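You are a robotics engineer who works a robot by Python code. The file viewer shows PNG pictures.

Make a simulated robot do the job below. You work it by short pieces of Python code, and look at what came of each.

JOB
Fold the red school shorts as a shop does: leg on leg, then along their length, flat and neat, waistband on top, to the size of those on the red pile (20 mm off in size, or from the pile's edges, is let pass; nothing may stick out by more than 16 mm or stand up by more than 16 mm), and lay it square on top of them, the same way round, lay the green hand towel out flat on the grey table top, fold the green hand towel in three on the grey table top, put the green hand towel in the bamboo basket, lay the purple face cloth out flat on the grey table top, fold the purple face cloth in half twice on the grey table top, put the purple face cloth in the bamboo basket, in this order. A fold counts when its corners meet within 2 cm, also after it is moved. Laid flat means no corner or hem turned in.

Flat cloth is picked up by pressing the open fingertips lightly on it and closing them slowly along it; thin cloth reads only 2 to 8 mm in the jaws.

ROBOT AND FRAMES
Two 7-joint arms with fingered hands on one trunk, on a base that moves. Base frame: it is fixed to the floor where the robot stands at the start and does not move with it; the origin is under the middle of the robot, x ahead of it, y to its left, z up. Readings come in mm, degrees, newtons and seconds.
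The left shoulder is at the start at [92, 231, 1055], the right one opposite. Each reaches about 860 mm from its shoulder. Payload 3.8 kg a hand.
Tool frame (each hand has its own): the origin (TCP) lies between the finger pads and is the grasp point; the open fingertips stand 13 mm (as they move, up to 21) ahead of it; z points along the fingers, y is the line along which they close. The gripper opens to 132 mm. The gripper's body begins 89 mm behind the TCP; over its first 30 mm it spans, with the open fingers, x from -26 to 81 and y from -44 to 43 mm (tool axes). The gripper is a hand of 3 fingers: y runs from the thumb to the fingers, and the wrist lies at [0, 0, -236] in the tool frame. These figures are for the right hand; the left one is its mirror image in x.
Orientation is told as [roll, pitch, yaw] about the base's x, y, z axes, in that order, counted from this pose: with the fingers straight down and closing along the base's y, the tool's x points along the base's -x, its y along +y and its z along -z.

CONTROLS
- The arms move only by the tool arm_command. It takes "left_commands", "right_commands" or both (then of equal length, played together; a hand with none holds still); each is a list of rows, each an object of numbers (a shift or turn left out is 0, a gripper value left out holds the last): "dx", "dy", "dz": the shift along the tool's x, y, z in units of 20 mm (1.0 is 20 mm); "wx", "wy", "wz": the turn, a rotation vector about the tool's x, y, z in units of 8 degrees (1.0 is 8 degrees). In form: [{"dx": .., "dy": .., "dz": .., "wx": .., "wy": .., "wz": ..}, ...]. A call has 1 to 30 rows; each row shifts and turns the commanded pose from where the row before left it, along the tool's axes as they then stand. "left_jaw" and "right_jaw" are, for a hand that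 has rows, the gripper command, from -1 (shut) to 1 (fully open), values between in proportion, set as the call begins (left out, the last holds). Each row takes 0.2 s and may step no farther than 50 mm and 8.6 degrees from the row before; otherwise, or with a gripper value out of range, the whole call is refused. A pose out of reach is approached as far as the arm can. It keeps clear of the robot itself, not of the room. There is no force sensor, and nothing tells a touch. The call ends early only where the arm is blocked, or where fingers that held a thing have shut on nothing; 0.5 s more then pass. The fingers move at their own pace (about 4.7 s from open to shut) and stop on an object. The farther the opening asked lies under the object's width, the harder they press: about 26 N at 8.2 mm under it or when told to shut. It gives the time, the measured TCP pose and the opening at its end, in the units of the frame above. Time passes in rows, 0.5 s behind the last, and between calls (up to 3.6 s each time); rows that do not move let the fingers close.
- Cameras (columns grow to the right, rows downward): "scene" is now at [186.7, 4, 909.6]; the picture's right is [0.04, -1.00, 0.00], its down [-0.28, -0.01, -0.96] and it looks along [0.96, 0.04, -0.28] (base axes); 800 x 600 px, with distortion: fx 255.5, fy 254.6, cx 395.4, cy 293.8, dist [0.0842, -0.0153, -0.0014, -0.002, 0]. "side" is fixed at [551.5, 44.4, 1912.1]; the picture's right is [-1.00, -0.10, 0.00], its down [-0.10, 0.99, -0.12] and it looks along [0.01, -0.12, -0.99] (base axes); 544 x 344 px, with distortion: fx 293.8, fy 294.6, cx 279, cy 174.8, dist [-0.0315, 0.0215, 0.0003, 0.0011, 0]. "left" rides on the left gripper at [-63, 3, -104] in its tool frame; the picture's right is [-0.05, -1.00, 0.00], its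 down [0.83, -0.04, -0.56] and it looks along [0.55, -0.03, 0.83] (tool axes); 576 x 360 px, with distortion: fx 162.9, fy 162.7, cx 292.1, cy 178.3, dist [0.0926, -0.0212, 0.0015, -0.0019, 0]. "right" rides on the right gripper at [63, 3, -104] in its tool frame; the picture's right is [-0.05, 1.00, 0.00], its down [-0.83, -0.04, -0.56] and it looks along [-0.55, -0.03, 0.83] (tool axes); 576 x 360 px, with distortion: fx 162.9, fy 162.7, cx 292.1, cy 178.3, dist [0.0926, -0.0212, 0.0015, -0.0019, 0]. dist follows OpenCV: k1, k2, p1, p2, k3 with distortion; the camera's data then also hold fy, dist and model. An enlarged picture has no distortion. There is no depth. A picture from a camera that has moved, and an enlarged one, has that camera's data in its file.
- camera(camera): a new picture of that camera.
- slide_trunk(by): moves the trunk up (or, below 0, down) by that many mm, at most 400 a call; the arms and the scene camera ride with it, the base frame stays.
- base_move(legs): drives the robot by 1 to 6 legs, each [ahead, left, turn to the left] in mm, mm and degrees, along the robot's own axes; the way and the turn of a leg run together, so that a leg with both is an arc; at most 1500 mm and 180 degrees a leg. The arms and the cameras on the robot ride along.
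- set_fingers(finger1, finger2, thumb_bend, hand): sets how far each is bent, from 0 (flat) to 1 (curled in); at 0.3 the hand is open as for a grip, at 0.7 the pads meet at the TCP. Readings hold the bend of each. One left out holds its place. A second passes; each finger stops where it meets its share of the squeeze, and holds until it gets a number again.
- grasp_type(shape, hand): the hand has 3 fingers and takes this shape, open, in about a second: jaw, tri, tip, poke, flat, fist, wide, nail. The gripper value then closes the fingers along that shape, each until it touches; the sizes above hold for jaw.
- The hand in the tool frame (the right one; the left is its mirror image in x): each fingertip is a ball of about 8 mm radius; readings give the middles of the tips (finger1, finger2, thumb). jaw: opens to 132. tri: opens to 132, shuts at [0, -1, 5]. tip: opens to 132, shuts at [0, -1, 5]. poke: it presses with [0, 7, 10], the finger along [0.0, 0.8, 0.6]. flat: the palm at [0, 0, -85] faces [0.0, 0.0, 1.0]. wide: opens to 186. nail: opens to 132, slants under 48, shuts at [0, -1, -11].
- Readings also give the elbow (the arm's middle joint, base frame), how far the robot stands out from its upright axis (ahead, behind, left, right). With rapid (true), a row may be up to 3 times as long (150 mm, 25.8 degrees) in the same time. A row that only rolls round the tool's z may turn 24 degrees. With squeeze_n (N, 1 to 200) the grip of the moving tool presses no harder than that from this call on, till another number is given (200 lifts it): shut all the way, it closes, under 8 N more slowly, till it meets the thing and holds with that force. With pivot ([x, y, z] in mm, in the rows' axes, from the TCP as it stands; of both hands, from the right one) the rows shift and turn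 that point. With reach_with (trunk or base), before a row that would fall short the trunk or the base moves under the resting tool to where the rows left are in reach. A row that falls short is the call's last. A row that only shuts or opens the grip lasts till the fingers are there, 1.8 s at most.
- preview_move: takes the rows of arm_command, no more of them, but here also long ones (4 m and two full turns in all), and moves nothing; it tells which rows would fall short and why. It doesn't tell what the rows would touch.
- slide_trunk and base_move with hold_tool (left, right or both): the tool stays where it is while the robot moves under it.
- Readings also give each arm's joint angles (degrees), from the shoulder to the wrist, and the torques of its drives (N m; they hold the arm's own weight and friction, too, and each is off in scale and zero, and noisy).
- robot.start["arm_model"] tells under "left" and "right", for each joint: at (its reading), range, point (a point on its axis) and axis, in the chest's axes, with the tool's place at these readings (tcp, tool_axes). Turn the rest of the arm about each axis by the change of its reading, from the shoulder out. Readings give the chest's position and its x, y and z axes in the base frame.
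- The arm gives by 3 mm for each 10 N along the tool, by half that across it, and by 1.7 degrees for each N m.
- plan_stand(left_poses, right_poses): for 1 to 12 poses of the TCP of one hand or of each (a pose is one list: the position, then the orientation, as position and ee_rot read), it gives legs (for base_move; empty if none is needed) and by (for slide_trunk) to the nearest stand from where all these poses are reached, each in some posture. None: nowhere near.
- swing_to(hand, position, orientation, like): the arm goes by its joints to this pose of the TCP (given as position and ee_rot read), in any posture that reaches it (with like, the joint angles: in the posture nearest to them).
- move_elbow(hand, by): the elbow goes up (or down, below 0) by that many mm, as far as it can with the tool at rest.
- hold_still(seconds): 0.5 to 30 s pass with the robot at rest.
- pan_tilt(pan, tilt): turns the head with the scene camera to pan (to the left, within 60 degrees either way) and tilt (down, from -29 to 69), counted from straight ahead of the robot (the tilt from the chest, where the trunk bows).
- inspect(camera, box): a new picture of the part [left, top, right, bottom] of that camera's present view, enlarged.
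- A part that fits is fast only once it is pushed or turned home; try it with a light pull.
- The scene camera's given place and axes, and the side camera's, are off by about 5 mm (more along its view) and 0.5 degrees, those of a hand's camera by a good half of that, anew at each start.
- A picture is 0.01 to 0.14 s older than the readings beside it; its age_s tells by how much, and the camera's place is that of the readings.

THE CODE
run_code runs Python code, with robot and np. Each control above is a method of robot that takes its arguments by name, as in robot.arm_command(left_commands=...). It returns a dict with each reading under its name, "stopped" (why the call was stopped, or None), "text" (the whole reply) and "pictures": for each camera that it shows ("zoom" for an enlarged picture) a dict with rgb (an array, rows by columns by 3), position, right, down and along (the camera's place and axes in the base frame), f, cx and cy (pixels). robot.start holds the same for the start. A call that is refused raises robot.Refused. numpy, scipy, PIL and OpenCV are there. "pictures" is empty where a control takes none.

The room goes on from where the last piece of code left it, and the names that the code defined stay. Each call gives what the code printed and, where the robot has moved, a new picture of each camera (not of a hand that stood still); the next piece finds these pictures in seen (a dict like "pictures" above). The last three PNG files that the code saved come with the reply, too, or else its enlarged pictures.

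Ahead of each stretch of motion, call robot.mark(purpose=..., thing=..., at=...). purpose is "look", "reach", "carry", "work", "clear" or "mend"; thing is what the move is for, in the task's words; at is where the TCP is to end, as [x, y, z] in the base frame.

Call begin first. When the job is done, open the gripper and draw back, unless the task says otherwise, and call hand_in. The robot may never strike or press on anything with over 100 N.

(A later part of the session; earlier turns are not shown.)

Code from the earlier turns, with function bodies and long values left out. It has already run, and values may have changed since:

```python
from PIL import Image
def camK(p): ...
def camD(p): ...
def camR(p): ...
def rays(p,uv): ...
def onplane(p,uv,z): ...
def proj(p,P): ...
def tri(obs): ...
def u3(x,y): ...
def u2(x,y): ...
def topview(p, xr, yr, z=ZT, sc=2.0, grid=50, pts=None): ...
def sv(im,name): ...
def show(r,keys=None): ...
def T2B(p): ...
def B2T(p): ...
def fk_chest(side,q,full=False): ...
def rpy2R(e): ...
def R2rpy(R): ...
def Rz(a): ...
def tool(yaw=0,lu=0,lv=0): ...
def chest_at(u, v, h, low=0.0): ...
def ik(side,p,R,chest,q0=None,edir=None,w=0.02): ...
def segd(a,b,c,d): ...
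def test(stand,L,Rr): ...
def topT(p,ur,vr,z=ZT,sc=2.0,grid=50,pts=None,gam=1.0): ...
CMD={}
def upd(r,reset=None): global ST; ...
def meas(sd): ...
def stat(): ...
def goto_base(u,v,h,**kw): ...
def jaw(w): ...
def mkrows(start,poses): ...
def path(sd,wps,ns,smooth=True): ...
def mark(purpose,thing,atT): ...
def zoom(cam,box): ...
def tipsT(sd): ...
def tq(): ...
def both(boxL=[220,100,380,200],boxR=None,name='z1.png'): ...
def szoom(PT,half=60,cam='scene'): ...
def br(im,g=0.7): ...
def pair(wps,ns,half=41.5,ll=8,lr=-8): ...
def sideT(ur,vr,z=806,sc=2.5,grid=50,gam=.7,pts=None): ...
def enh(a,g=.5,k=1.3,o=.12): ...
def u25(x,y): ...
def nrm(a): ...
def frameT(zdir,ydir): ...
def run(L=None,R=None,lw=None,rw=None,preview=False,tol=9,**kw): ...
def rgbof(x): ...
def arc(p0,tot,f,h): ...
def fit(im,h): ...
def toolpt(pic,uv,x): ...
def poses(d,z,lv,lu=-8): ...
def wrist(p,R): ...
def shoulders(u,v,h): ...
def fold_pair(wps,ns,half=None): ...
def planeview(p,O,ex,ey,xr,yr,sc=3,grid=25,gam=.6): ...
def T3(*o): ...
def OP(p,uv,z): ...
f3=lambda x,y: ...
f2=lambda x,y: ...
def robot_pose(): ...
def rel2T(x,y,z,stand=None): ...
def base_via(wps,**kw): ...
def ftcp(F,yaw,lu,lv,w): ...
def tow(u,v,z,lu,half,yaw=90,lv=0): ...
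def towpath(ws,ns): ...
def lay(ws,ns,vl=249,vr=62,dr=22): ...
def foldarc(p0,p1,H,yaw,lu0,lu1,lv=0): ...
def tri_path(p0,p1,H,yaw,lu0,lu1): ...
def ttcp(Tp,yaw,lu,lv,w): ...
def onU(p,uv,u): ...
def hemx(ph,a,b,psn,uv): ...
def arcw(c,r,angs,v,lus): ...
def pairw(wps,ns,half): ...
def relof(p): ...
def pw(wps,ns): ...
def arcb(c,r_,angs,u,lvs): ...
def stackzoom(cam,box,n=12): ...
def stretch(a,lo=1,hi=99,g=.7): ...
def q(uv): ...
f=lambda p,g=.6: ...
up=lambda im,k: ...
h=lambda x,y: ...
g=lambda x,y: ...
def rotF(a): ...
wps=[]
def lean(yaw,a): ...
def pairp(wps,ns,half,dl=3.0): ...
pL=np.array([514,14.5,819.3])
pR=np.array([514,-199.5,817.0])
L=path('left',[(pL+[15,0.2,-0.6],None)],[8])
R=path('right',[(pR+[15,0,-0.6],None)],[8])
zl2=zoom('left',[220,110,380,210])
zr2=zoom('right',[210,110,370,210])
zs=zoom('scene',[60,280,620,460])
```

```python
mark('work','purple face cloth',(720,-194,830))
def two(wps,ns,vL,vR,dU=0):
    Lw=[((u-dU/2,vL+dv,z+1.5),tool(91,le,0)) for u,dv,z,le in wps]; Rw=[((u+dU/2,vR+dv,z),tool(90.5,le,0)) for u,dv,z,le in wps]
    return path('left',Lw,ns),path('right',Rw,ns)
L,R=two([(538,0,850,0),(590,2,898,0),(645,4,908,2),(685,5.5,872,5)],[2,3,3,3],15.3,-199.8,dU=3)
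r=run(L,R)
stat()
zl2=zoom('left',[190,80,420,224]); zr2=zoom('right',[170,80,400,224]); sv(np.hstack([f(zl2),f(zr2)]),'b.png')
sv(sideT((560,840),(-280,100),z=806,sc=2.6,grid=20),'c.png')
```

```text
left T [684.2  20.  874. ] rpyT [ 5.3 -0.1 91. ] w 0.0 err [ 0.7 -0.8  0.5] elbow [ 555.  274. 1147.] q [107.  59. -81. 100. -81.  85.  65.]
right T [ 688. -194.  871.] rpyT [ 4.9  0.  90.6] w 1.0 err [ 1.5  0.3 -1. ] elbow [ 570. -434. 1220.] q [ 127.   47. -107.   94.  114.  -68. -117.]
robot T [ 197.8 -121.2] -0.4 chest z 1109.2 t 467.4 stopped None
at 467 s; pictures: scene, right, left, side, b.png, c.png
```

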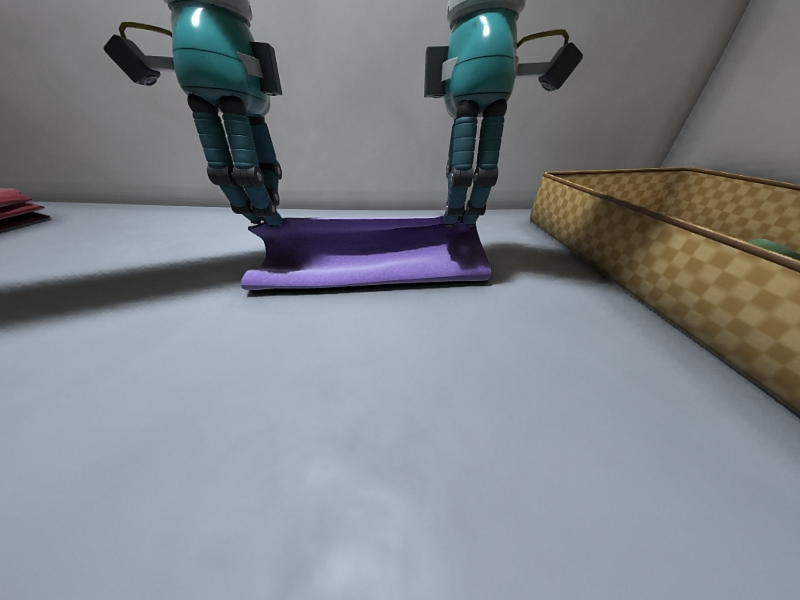

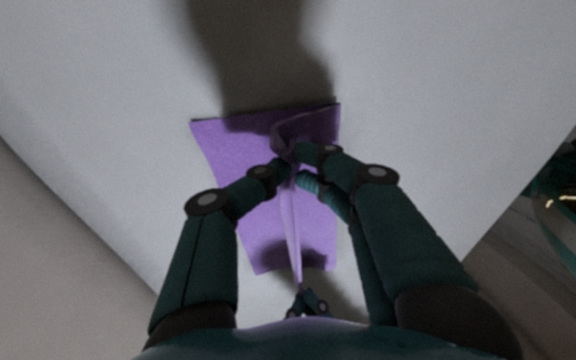

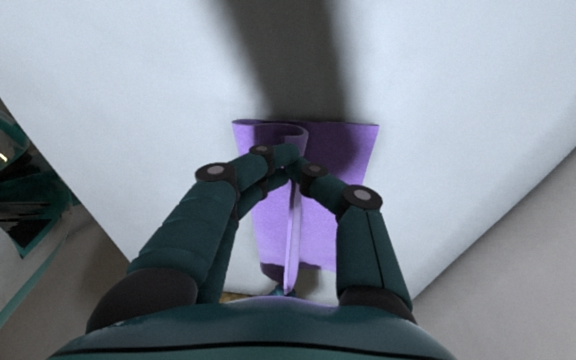

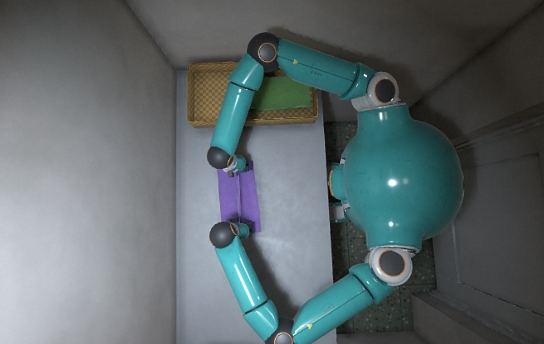

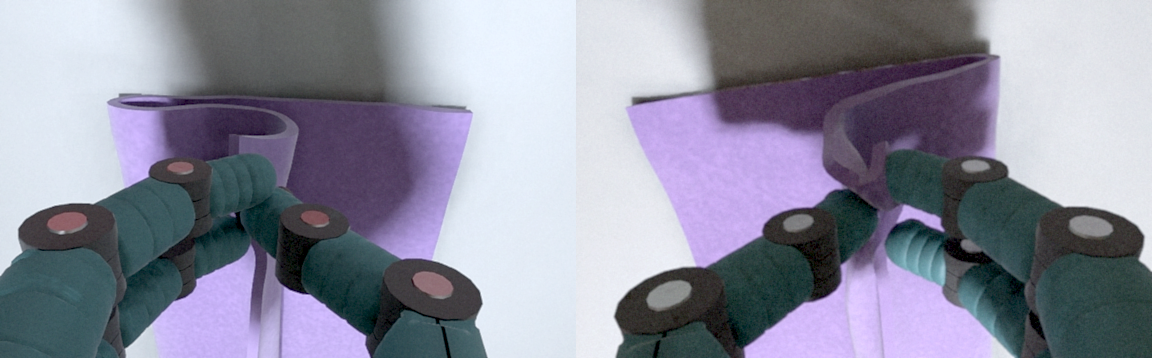

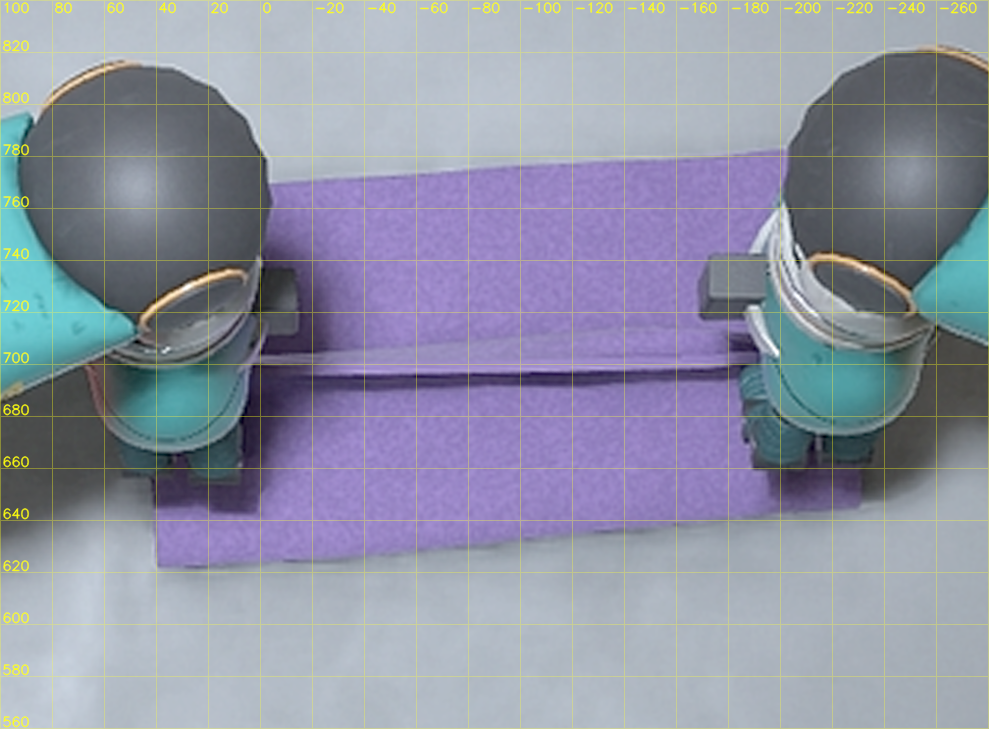

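```python
stat()
```

```text
[(array([ 676.3, -190.3,  820. ]), array([[-0.2, -1. ,  0.1],
       [-1. ,  0.2, -0. ],
       [-0. , -0.1, -1. ]])), (array([ 723.6, -163. ,  820. ]), array([[-0. , -1. ,  0.1],
       [-1. ,  0. , -0. ],
       [ 0. , -0.1, -1. ]])), (array([ 764.9, -127.2,  820. ]), array([[ 0.1, -1. ,  0.1],
       [-1. , -0.1,  0. ],
       [ 0. , -0.1, -1. ]])), (array([798.8, -84.2, 820. ]), array([[ 0.3, -1. ,  0.1],
       [-1. , -0.3,  0. ],
       [ 0. , -0.1, -1. ]]))] 'list' object has no attribute '__name__'
<lambda> (p, g=0.6)
left T [684.2  20.  874. ] rpyT [ 5.3 -0.1 91. ] w 0.0 err [ 0.7 -0.8  0.5] elbow [ 555.  274. 1147.] q [107.  59. -81. 100. -81.  85.  65.]
right T [ 688. -194.  871.] rpyT [ 4.9  0.  90.6] w 1.0 err [ 1.5  0.3 -1. ] elbow [ 570. -434. 1220.] q [ 127.   47. -107.   94.  114.  -68. -117.]
robot T [ 197.8 -121.2] -0.4 chest z 1109.2 t 467.4 stopped None
at 467 s; pictures: none, as the robot has not moved
```

```python
import inspect as _i
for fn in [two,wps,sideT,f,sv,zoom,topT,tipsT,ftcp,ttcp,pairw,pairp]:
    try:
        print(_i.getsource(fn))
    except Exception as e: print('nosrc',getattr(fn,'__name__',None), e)
print(type(wps))
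im=sideT((560,860),(-300,120),z=806,sc=2.5,grid=50)
print(type(im))
```

```text
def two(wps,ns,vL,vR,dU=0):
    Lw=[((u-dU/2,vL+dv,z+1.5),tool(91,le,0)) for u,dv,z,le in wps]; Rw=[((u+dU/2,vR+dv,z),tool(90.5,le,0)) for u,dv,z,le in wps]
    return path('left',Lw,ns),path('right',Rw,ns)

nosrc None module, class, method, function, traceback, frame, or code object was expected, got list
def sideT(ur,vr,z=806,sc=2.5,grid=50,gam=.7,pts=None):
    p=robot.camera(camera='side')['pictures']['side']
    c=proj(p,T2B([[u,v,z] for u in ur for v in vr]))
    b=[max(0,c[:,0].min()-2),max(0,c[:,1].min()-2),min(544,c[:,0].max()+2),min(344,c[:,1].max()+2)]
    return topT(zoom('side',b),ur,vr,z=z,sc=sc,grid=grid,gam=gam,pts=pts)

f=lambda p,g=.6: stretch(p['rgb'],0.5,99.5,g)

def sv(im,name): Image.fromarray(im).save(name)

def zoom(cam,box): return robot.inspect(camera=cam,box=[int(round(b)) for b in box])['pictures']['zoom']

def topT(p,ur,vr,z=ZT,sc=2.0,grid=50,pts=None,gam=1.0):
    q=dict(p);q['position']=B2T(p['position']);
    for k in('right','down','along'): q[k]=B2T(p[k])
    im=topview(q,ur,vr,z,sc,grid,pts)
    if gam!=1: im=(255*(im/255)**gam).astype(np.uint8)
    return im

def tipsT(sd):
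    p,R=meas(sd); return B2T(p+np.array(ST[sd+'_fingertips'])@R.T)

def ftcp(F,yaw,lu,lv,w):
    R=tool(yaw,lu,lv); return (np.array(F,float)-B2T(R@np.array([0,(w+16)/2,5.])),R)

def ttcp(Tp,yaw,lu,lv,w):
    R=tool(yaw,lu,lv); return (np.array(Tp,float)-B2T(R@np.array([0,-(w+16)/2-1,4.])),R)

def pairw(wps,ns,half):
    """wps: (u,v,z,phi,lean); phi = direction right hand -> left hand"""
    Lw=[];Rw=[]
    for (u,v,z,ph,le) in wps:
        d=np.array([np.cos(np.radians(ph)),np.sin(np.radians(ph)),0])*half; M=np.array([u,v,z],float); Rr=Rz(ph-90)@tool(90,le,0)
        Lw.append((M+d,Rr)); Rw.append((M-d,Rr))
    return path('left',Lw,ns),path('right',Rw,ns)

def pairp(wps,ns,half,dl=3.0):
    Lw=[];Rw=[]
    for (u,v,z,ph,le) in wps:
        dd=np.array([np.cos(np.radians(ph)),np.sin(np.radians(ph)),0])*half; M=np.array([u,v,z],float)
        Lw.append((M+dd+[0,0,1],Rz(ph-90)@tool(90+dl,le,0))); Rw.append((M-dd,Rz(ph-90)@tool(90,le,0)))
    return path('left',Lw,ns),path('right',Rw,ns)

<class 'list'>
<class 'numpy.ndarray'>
at 467 s; pictures: 1115_zoom.png
```

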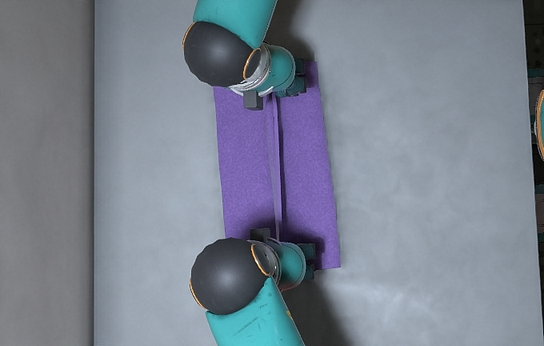

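```python
sv(im,'a.png')
pl=robot.camera(camera='left')['pictures']['left']; pr=robot.camera(camera='right')['pictures']['right']
zl=zoom('left',[100,40,500,290]); zr=zoom('right',[80,40,480,290])
sv(np.vstack([np.hstack([f(pl),f(pr)]),np.hstack([f(zl),f(zr)])]),'b.png')
ps=robot.camera(camera='scene')['pictures']['scene']
zs=zoom('scene',[250,200,550,425])
sv(f(zs),'c.png')
print(zl['rgb'].shape)
```

```text
(358, 576, 3)
at 467 s; pictures: a.png, b.png, c.png
```

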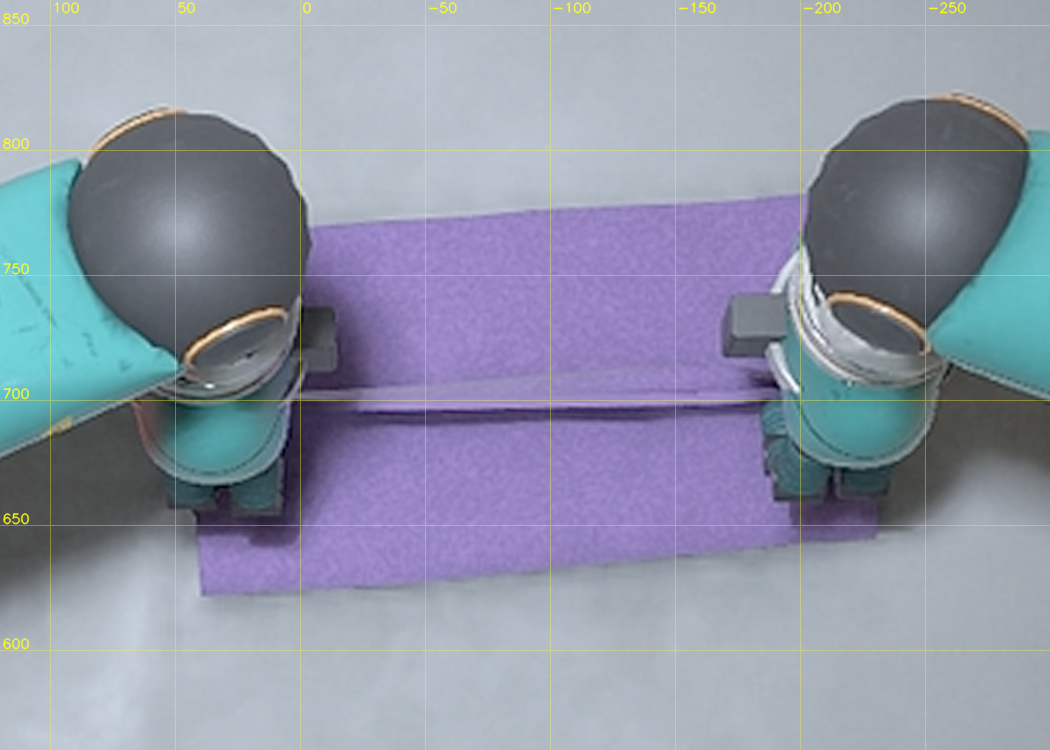

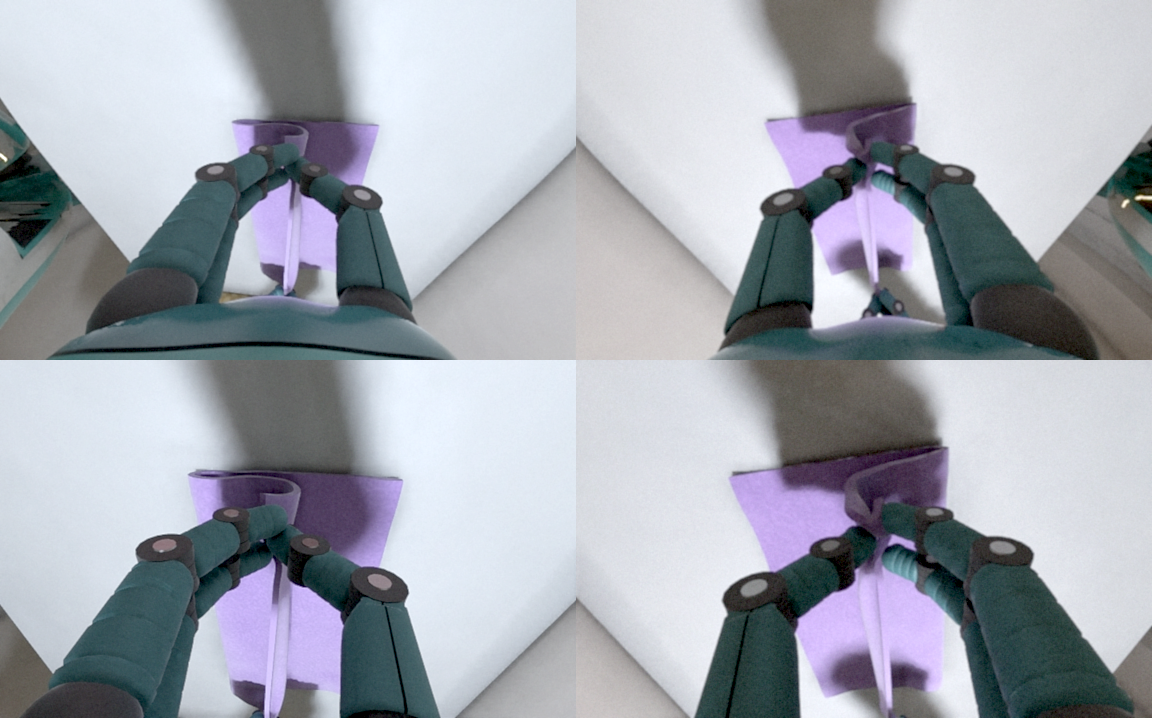

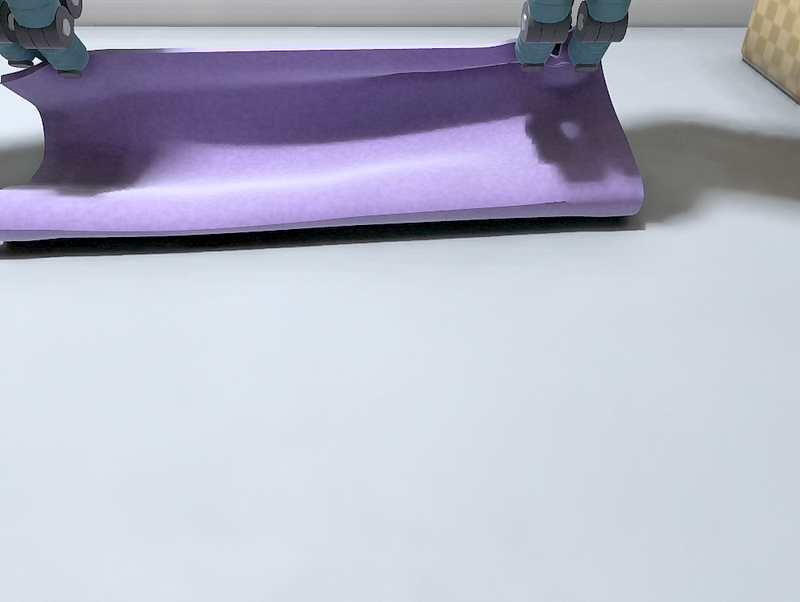

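```python
zl=zoom('left',[222,100,392,206]); zr=zoom('right',[180,90,350,196])
sv(np.vstack([up(f(zl),2) if False else np.array(Image.fromarray(f(zl)).resize((1152,int(zl['rgb'].shape[0]*2)),Image.BICUBIC))]),'a.png')
sv(np.array(Image.fromarray(f(zr)).resize((1152,int(zr['rgb'].shape[0]*2)),Image.BICUBIC)),'b.png')
zs=zoom('scene',[200,160,540,340])
sv(f(zs),'c.png')
print(zl['rgb'].shape,zr['rgb'].shape,zs['rgb'].shape)
print(tipsT('left'),tipsT('right'))
```

```text
(358, 576, 3) (358, 576, 3) (602, 800, 3)
[[686.   31.8 870.3]
 [680.    7.9 868.6]
 [693.7  19.8 869.3]] [[ 683.5 -206.6  864.3]
 [ 682.5 -181.9  865.6]
 [ 700.1 -193.6  865.6]]
at 467 s; pictures: a.png, b.png, c.png
```

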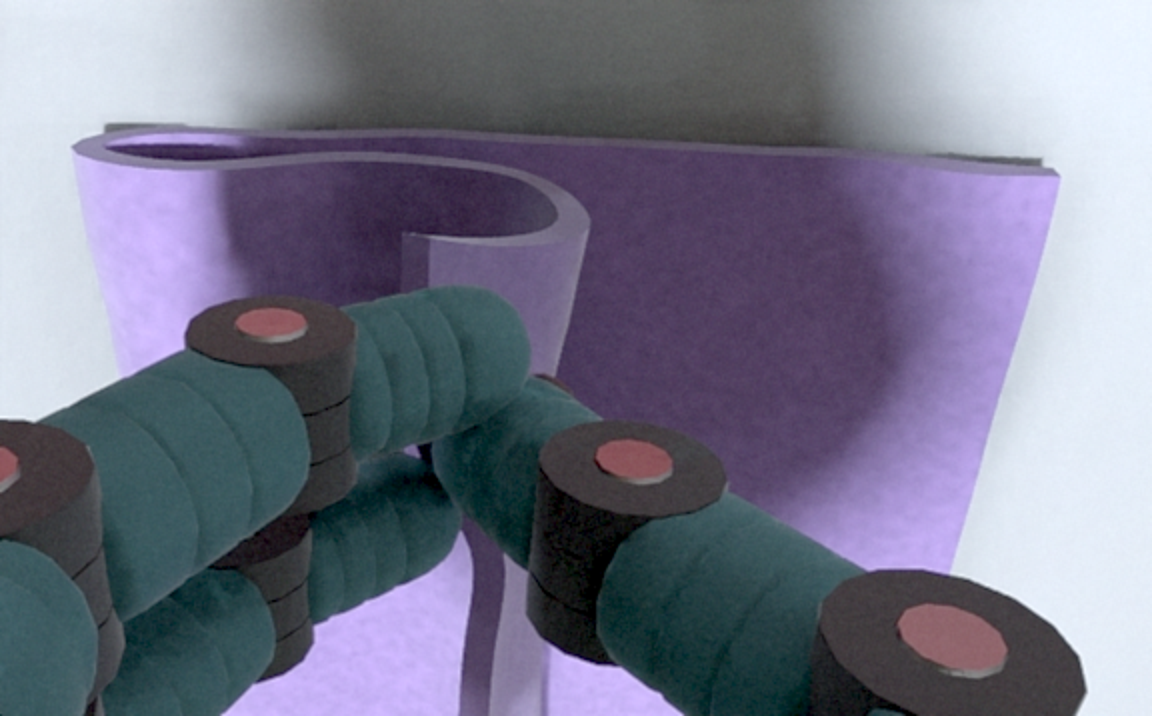

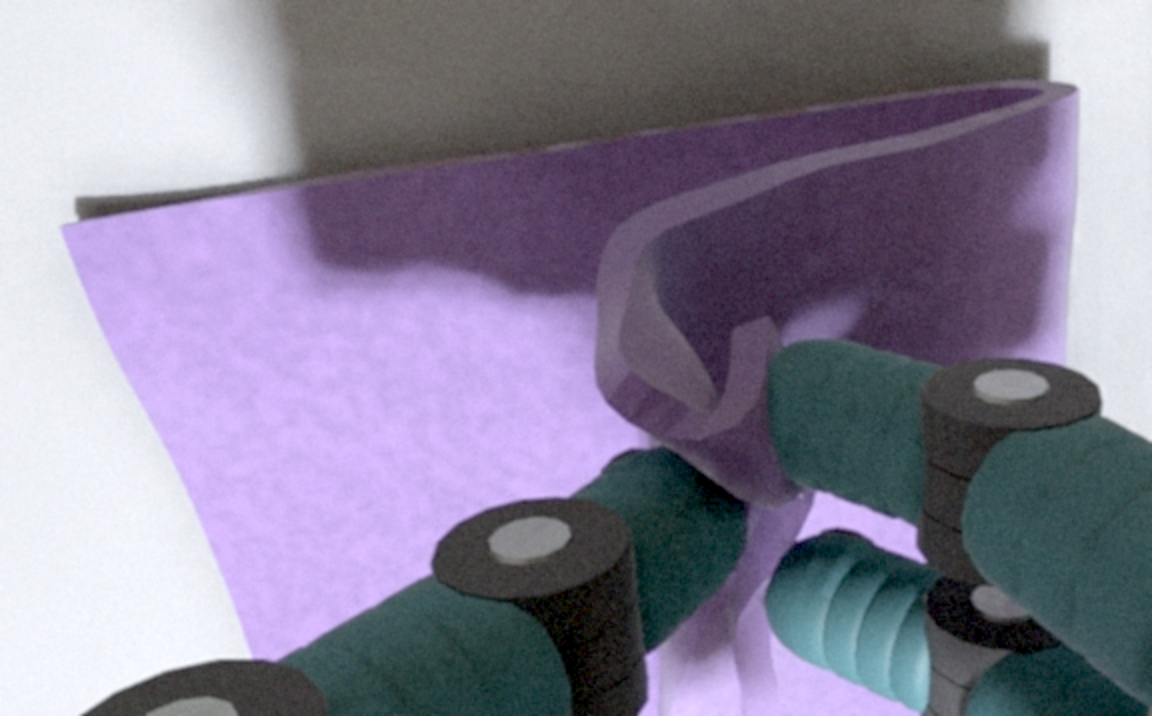

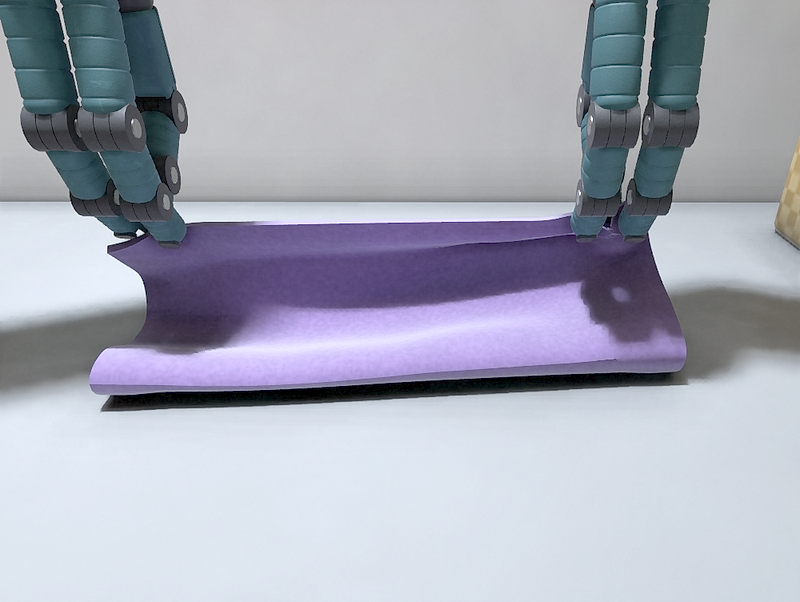

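```python
print('L far',OP(zl,(529,88.5),804),'roll',OP(zl,(36.5,75),811))
print('R far',OP(zr,(31.5,113.5),804),'roll',OP(zr,(539,46),811))
print('L hem',[OP(zl,(202,117),z) for z in (850,860,870)])
print('R hem',[OP(zr,(385,160),z) for z in (850,860,870)])
print('L hem3',T3((zl,(202,117)),(zs,(108,248))))
print(robot.start['arm_model']['left'].keys() if isinstance(robot.start['arm_model']['left'],dict) else '')
m=robot.start['arm_model']['left']
print([j['range'] for j in m['joints']] if 'joints' in m else m)
m=robot.start['arm_model']['right']
print([j['range'] for j in m['joints']] if 'joints' in m else m)
print(CMD)
```

```text
L far [[764.   40.3 804. ]] roll [[616.  32. 811.]]
R far [[ 780.4 -215.3  804. ]] roll [[ 635.8 -226.4  811. ]]
L hem [array([[672.6,  37.7, 850. ]]), array([[674. ,  41.2, 860. ]]), array([[675.4,  44.7, 870. ]])]
R hem [array([[ 683.3, -211.1,  850. ]]), array([[ 684.2, -214.7,  860. ]]), array([[ 685.1, -218.4,  870. ]])]
L hem3 (array([673.,  41., 856.]), [1.2, 1.2])
dict_keys(['at', 'range', 'point', 'axis', 'slides', 'tcp', 'tool_axes'])
{'at': [156.07, 77.62, -75.87, 118.81, -44.89, 103.17, -8.63], 'range': [[-66.0, 170.0], [-23.0, 147.0], [-147.0, 147.0], [2.0, 144.0], [-164.0, 164.0], [-115.0, 115.0], [-172.0, 172.0]], 'point': [[20.0, 173.9, 0.0], [28.3, 231.4, 37.3], [47.6, 298.8, 103.8], [96.3, 435.2, 279.5], [103.9, 351.4, 333.1], [105.5, 156.7, 388.4], [133.4, 156.5, 340.9]], 'axis': [[0.0, -0.9553, -0.2955], [-0.9141, -0.1199, 0.3875], [-0.2002, -0.6976, -0.688], [0.9725, -0.0562, -0.226], [-0.0078, 0.962, -0.2728], [0.8532, 0.1487, 0.5], [-0.506, 0.0037, 0.8625]], 'slides': [False, False, False, False, False, False, False], 'tcp': [225.1, 155.9, 184.5], 'tool_axes': [[-0.8625, 0.0013, -0.5061], [0.003, 1.0, -0.0025], [0.506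, -0.0037, -0.8625]]}
{'at': [161.98, 69.81, -66.02, 112.97, 145.87, -109.25, 3.5], 'range': [[-66.0, 170.0], [-23.0, 147.0], [-147.0, 147.0], [2.0, 144.0], [-164.0, 164.0], [-115.0, 115.0], [-172.0, 172.0]], 'point': [[20.0, -173.9, 0.0], [26.3, -231.2, 38.0], [44.5, -288.1, 114.1], [82.1, -398.1, 309.8], [64.2, -315.7, 363.0], [19.2, -125.6, 415.7], [46.7, -125.2, 368.0]], 'axis': [[0.0, -0.9553, 0.2955], [0.9509, -0.0914, -0.2956], [0.1878, -0.5885, 0.7864], [-0.9688, -0.2429, 0.0496], [-0.2223, 0.9397, 0.26], [0.8635, 0.0659, 0.5001], [0.5007, 0.0071, -0.8656]], 'slides': [False, False, False, False, False, False, False], 'tcp': [137.5, -123.9, 211.1], 'tool_axes': [[-0.8656, -0.005, -0.5008], [-0.0078, 1.0, 0.0036], [0.5007, 0.0071, -0.8656]]}
{'left': (array([674. , 115.7, 873.5]), array([[ 0.2, -1. , -0.1],
       [-1. , -0.2, -0. ],
       [-0. ,  0.1, -1. ]])), 'right': (array([706.9, -96.9, 872. ]), array([[ 0.1, -1. , -0.1],
       [-1. , -0.1, -0. ],
       [-0. ,  0.1, -1. ]]))}
at 467 s; pictures: none, as the robot has not moved
```

```python
mark('work','purple face cloth',(735,-87,832))
L,R=two([(712,7,852,12)],[5],15.3,-199.8,dU=-2)
r=run(L,R); stat()
def look():
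    global zl,zr,zs
    zl=zoom('left',[222,100,392,206]); zr=zoom('right',[180,90,350,196])
    sv(np.array(Image.fromarray(f(zl)).resize((1152,int(zl['rgb'].shape[0]*2)),Image.BICUBIC)),'a.png')
    sv(np.array(Image.fromarray(f(zr)).resize((1152,int(zr['rgb'].shape[0]*2)),Image.BICUBIC)),'b.png')
    zs=zoom('scene',[200,160,540,340]); sv(f(zs),'c.png')
def look(bl=[192,95,412,232],br_=[160,85,380,222],bs=[200,160,540,340]):
    global zl,zr,zs
    zl=zoom('left',bl); zr=zoom('right',br_)
    sv(np.array(Image.fromarray(f(zl)).resize((1152,int(zl['rgb'].shape[0]*2)),Image.BICUBIC)),'a.png')
    sv(np.array(Image.fromarray(f(zr)).resize((1152,int(zr['rgb'].shape[0]*2)),Image.BICUBIC)),'b.png')
    zs=zoom('scene',bs); sv(f(zs),'c.png')
look()
```

```text
left T [713.1  21.3 853.7] rpyT [11.9  0.  90.9] w 0.0 err [ 0.1 -1.   0.2] elbow [ 570.  247. 1127.] q [106.  53. -81.  85. -77.  88.  55.]
right T [ 712.  -191.7  851.5] rpyT [12.1 -0.3 90.8] w 0.8 err [ 1.   1.1 -0.5] elbow [ 585. -411. 1184.] q [ 122.   41. -104.   79.  120.  -75. -127.]
robot T [ 197.8 -121.2] -0.4 chest z 1109.2 t 468.8 stopped None
at 469 s; pictures: scene, right, left, side, a.png, b.png, c.png
```

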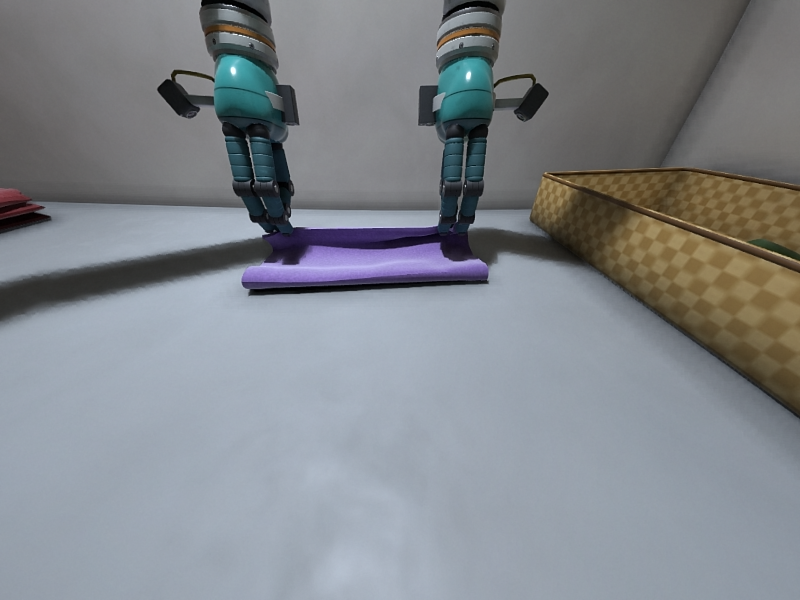

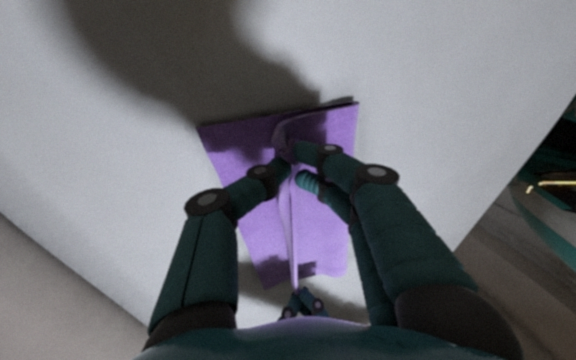

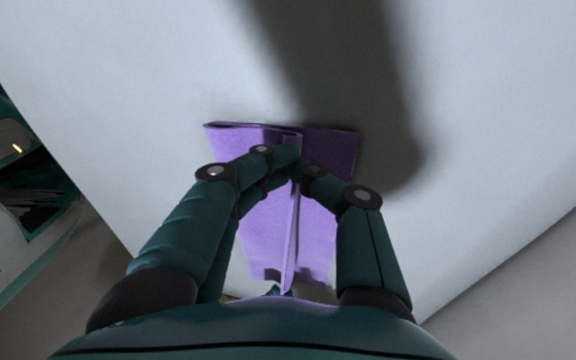

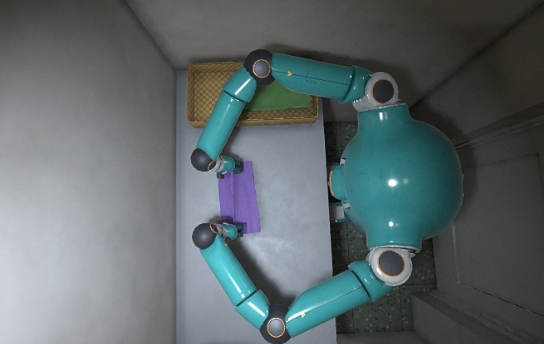

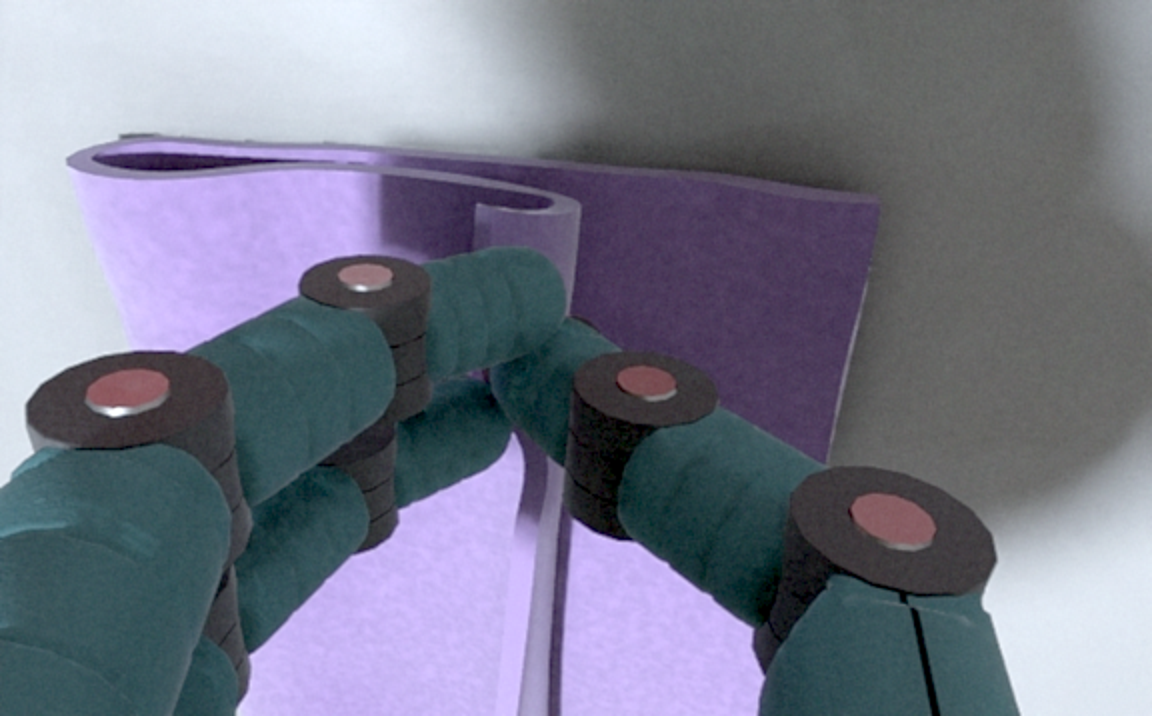

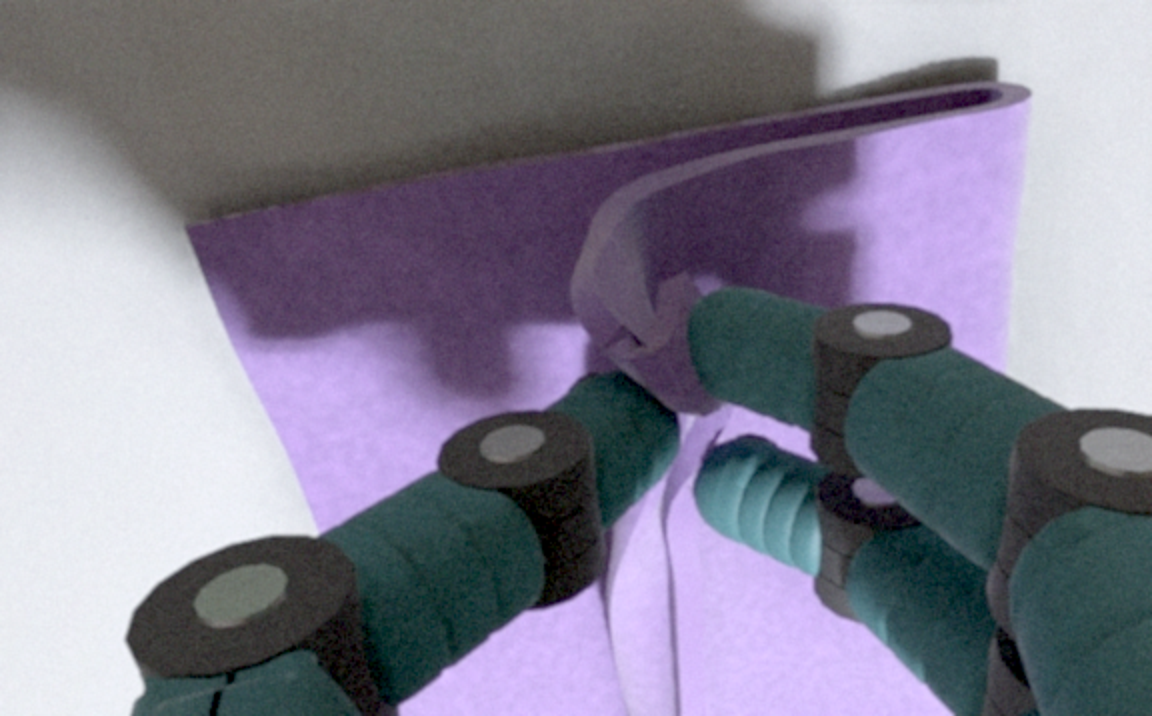

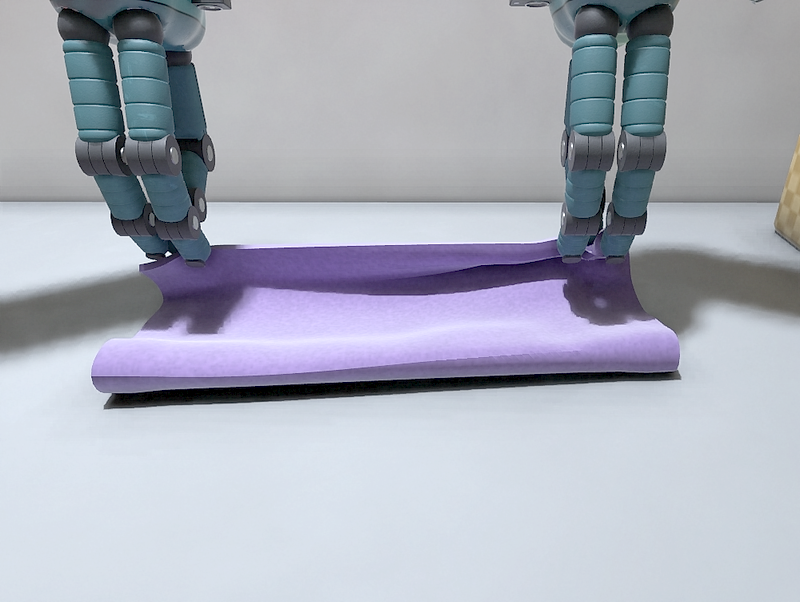

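```python
print('L far',OP(zl,(879/2,203/2),804),'roll',OP(zl,(67/2,161/2),811))
print('R far',OP(zr,(186/2,228/2),804),'roll',OP(zr,(1031/2,93/2),811))
print('L hem3',T3((zl,(477/2,204/2)),(zs,(139,266))))
print('L roll3',T3((zl,(67/2,161/2)),(zs,(92,375))))
print('R roll3',T3((zr,(1031/2,93/2)),(zs,(679,352))))
im=sideT((560,860),(-300,120),z=806,sc=2.5,grid=50); sv(im,'a.png')
```

```text
L far [[762.7  40.  804. ]] roll [[613.8  30.1 811. ]]
R far [[ 780.6 -215.   804. ]] roll [[ 641.2 -225.8  811. ]]
L hem3 (array([700.,  43., 836.]), [1.4, 1.4])
L roll3 (array([619.,  34., 818.]), [1.5, 1.5])
R roll3 (array([ 644., -227.,  815.]), [0.0, 0.0])
at 469 s; pictures: a.png
```

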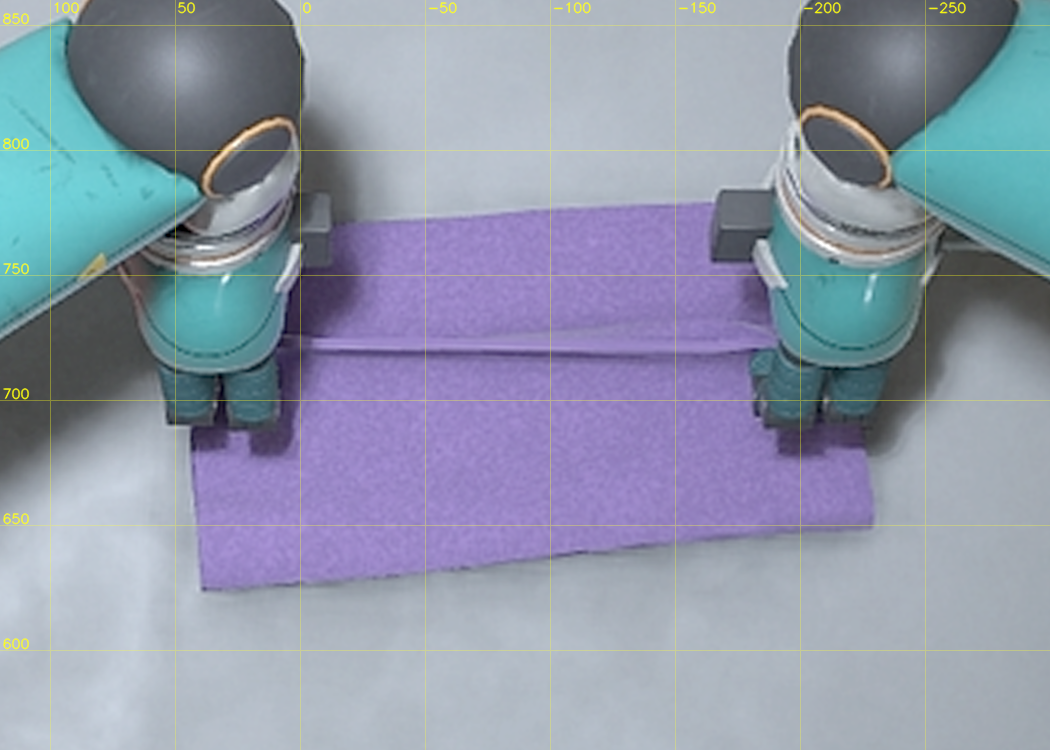

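```python
def ray(p,uv):
    a=OP(p,uv,800)[0]; c=B2T(p['position']); d=a-c
    if d@B2T(p['along'])<0: d=-d
    return c,d/np.linalg.norm(d)
def onV(p,uv,u0,v0,k):
    c,d=ray(p,uv); t=(v0+k*(c[0]-u0)-c[1])/(d[1]-k*d[0]); return c+t*d
z1=zoom('scene',[232,255,292,300]); z2=zoom('scene',[440,245,500,290])
z1=zoom('scene',[225,222,315,298]); z2=zoom('scene',[420,218,510,294])
sv(f(z1),'a.png'); sv(f(z2),'b.png')
for uv in [(103,393),(92,375),(96,355),(110,340),(137,335),(155,318),(163,300),(152,278),(139,266)]:
    print(uv,onV(zs,uv,619,34,0.08))
print(z1['rgb'].shape)
```

```text
(103, 393) [618.6  34.  808.9]
(92, 375) [615.5  33.7 820.1]
(96, 355) [623.9  34.4 825.1]
(110, 340) [639.4  35.6 824.1]
(137, 335) [665.9  37.8 812.7]
(155, 318) [691.7  39.8 809.4]
(163, 300) [708.3  41.1 812.3]
(152, 278) [702.5  40.7 827.7]
(139, 266) [691.3  39.8 838.9]
(602, 800, 3)
at 469 s; pictures: a.png, b.png
```

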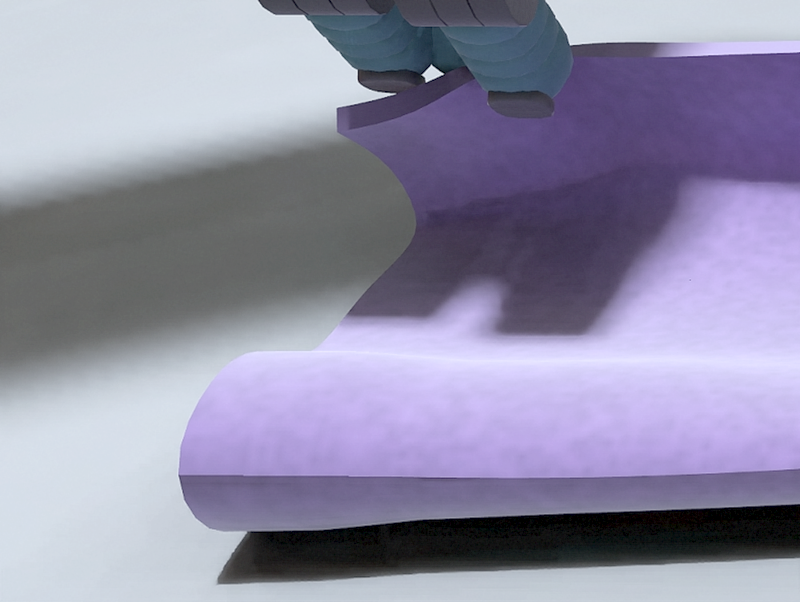

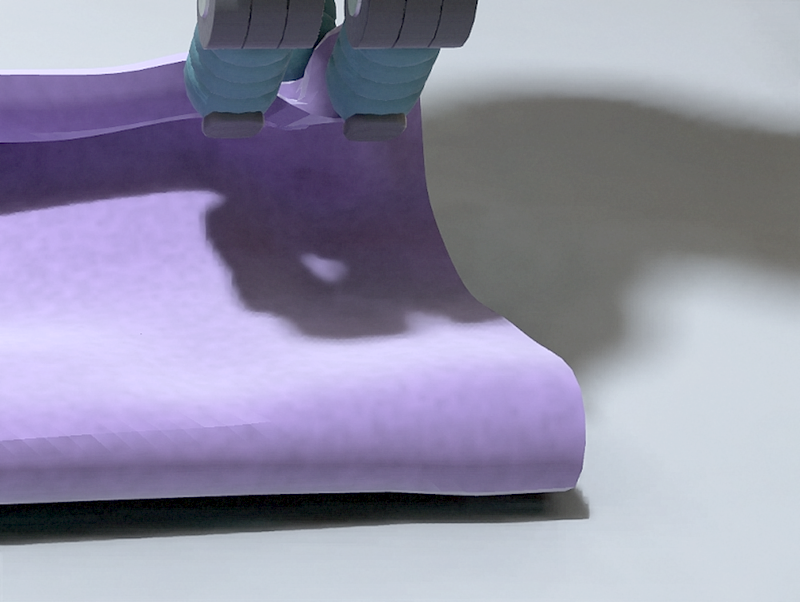

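```python
L,R=two([(738,5.5,843,18)],[5],15.3,-199.8,dU=-12)
r=run(L,R); stat()
look()
```

```text
left T [744.3  20.1 844.5] rpyT [18.  -0.4 90.8] w 0.0 err [ 0.3 -0.7  0. ] elbow [ 585.  205. 1112.] q [105.  44. -82.  66. -74.  94.  45.]
right T [ 733.2 -193.2  842.9] rpyT [17.8 -0.6 90.5] w 0.8 err [ 1.2  1.1 -0.1] elbow [ 592. -385. 1155.] q [ 118.   36. -102.   63.  124.  -83. -136.]
robot T [ 197.8 -121.2] -0.4 chest z 1109.2 t 470.4 stopped None
at 470 s; pictures: scene, right, left, side, a.png, b.png, c.png
```

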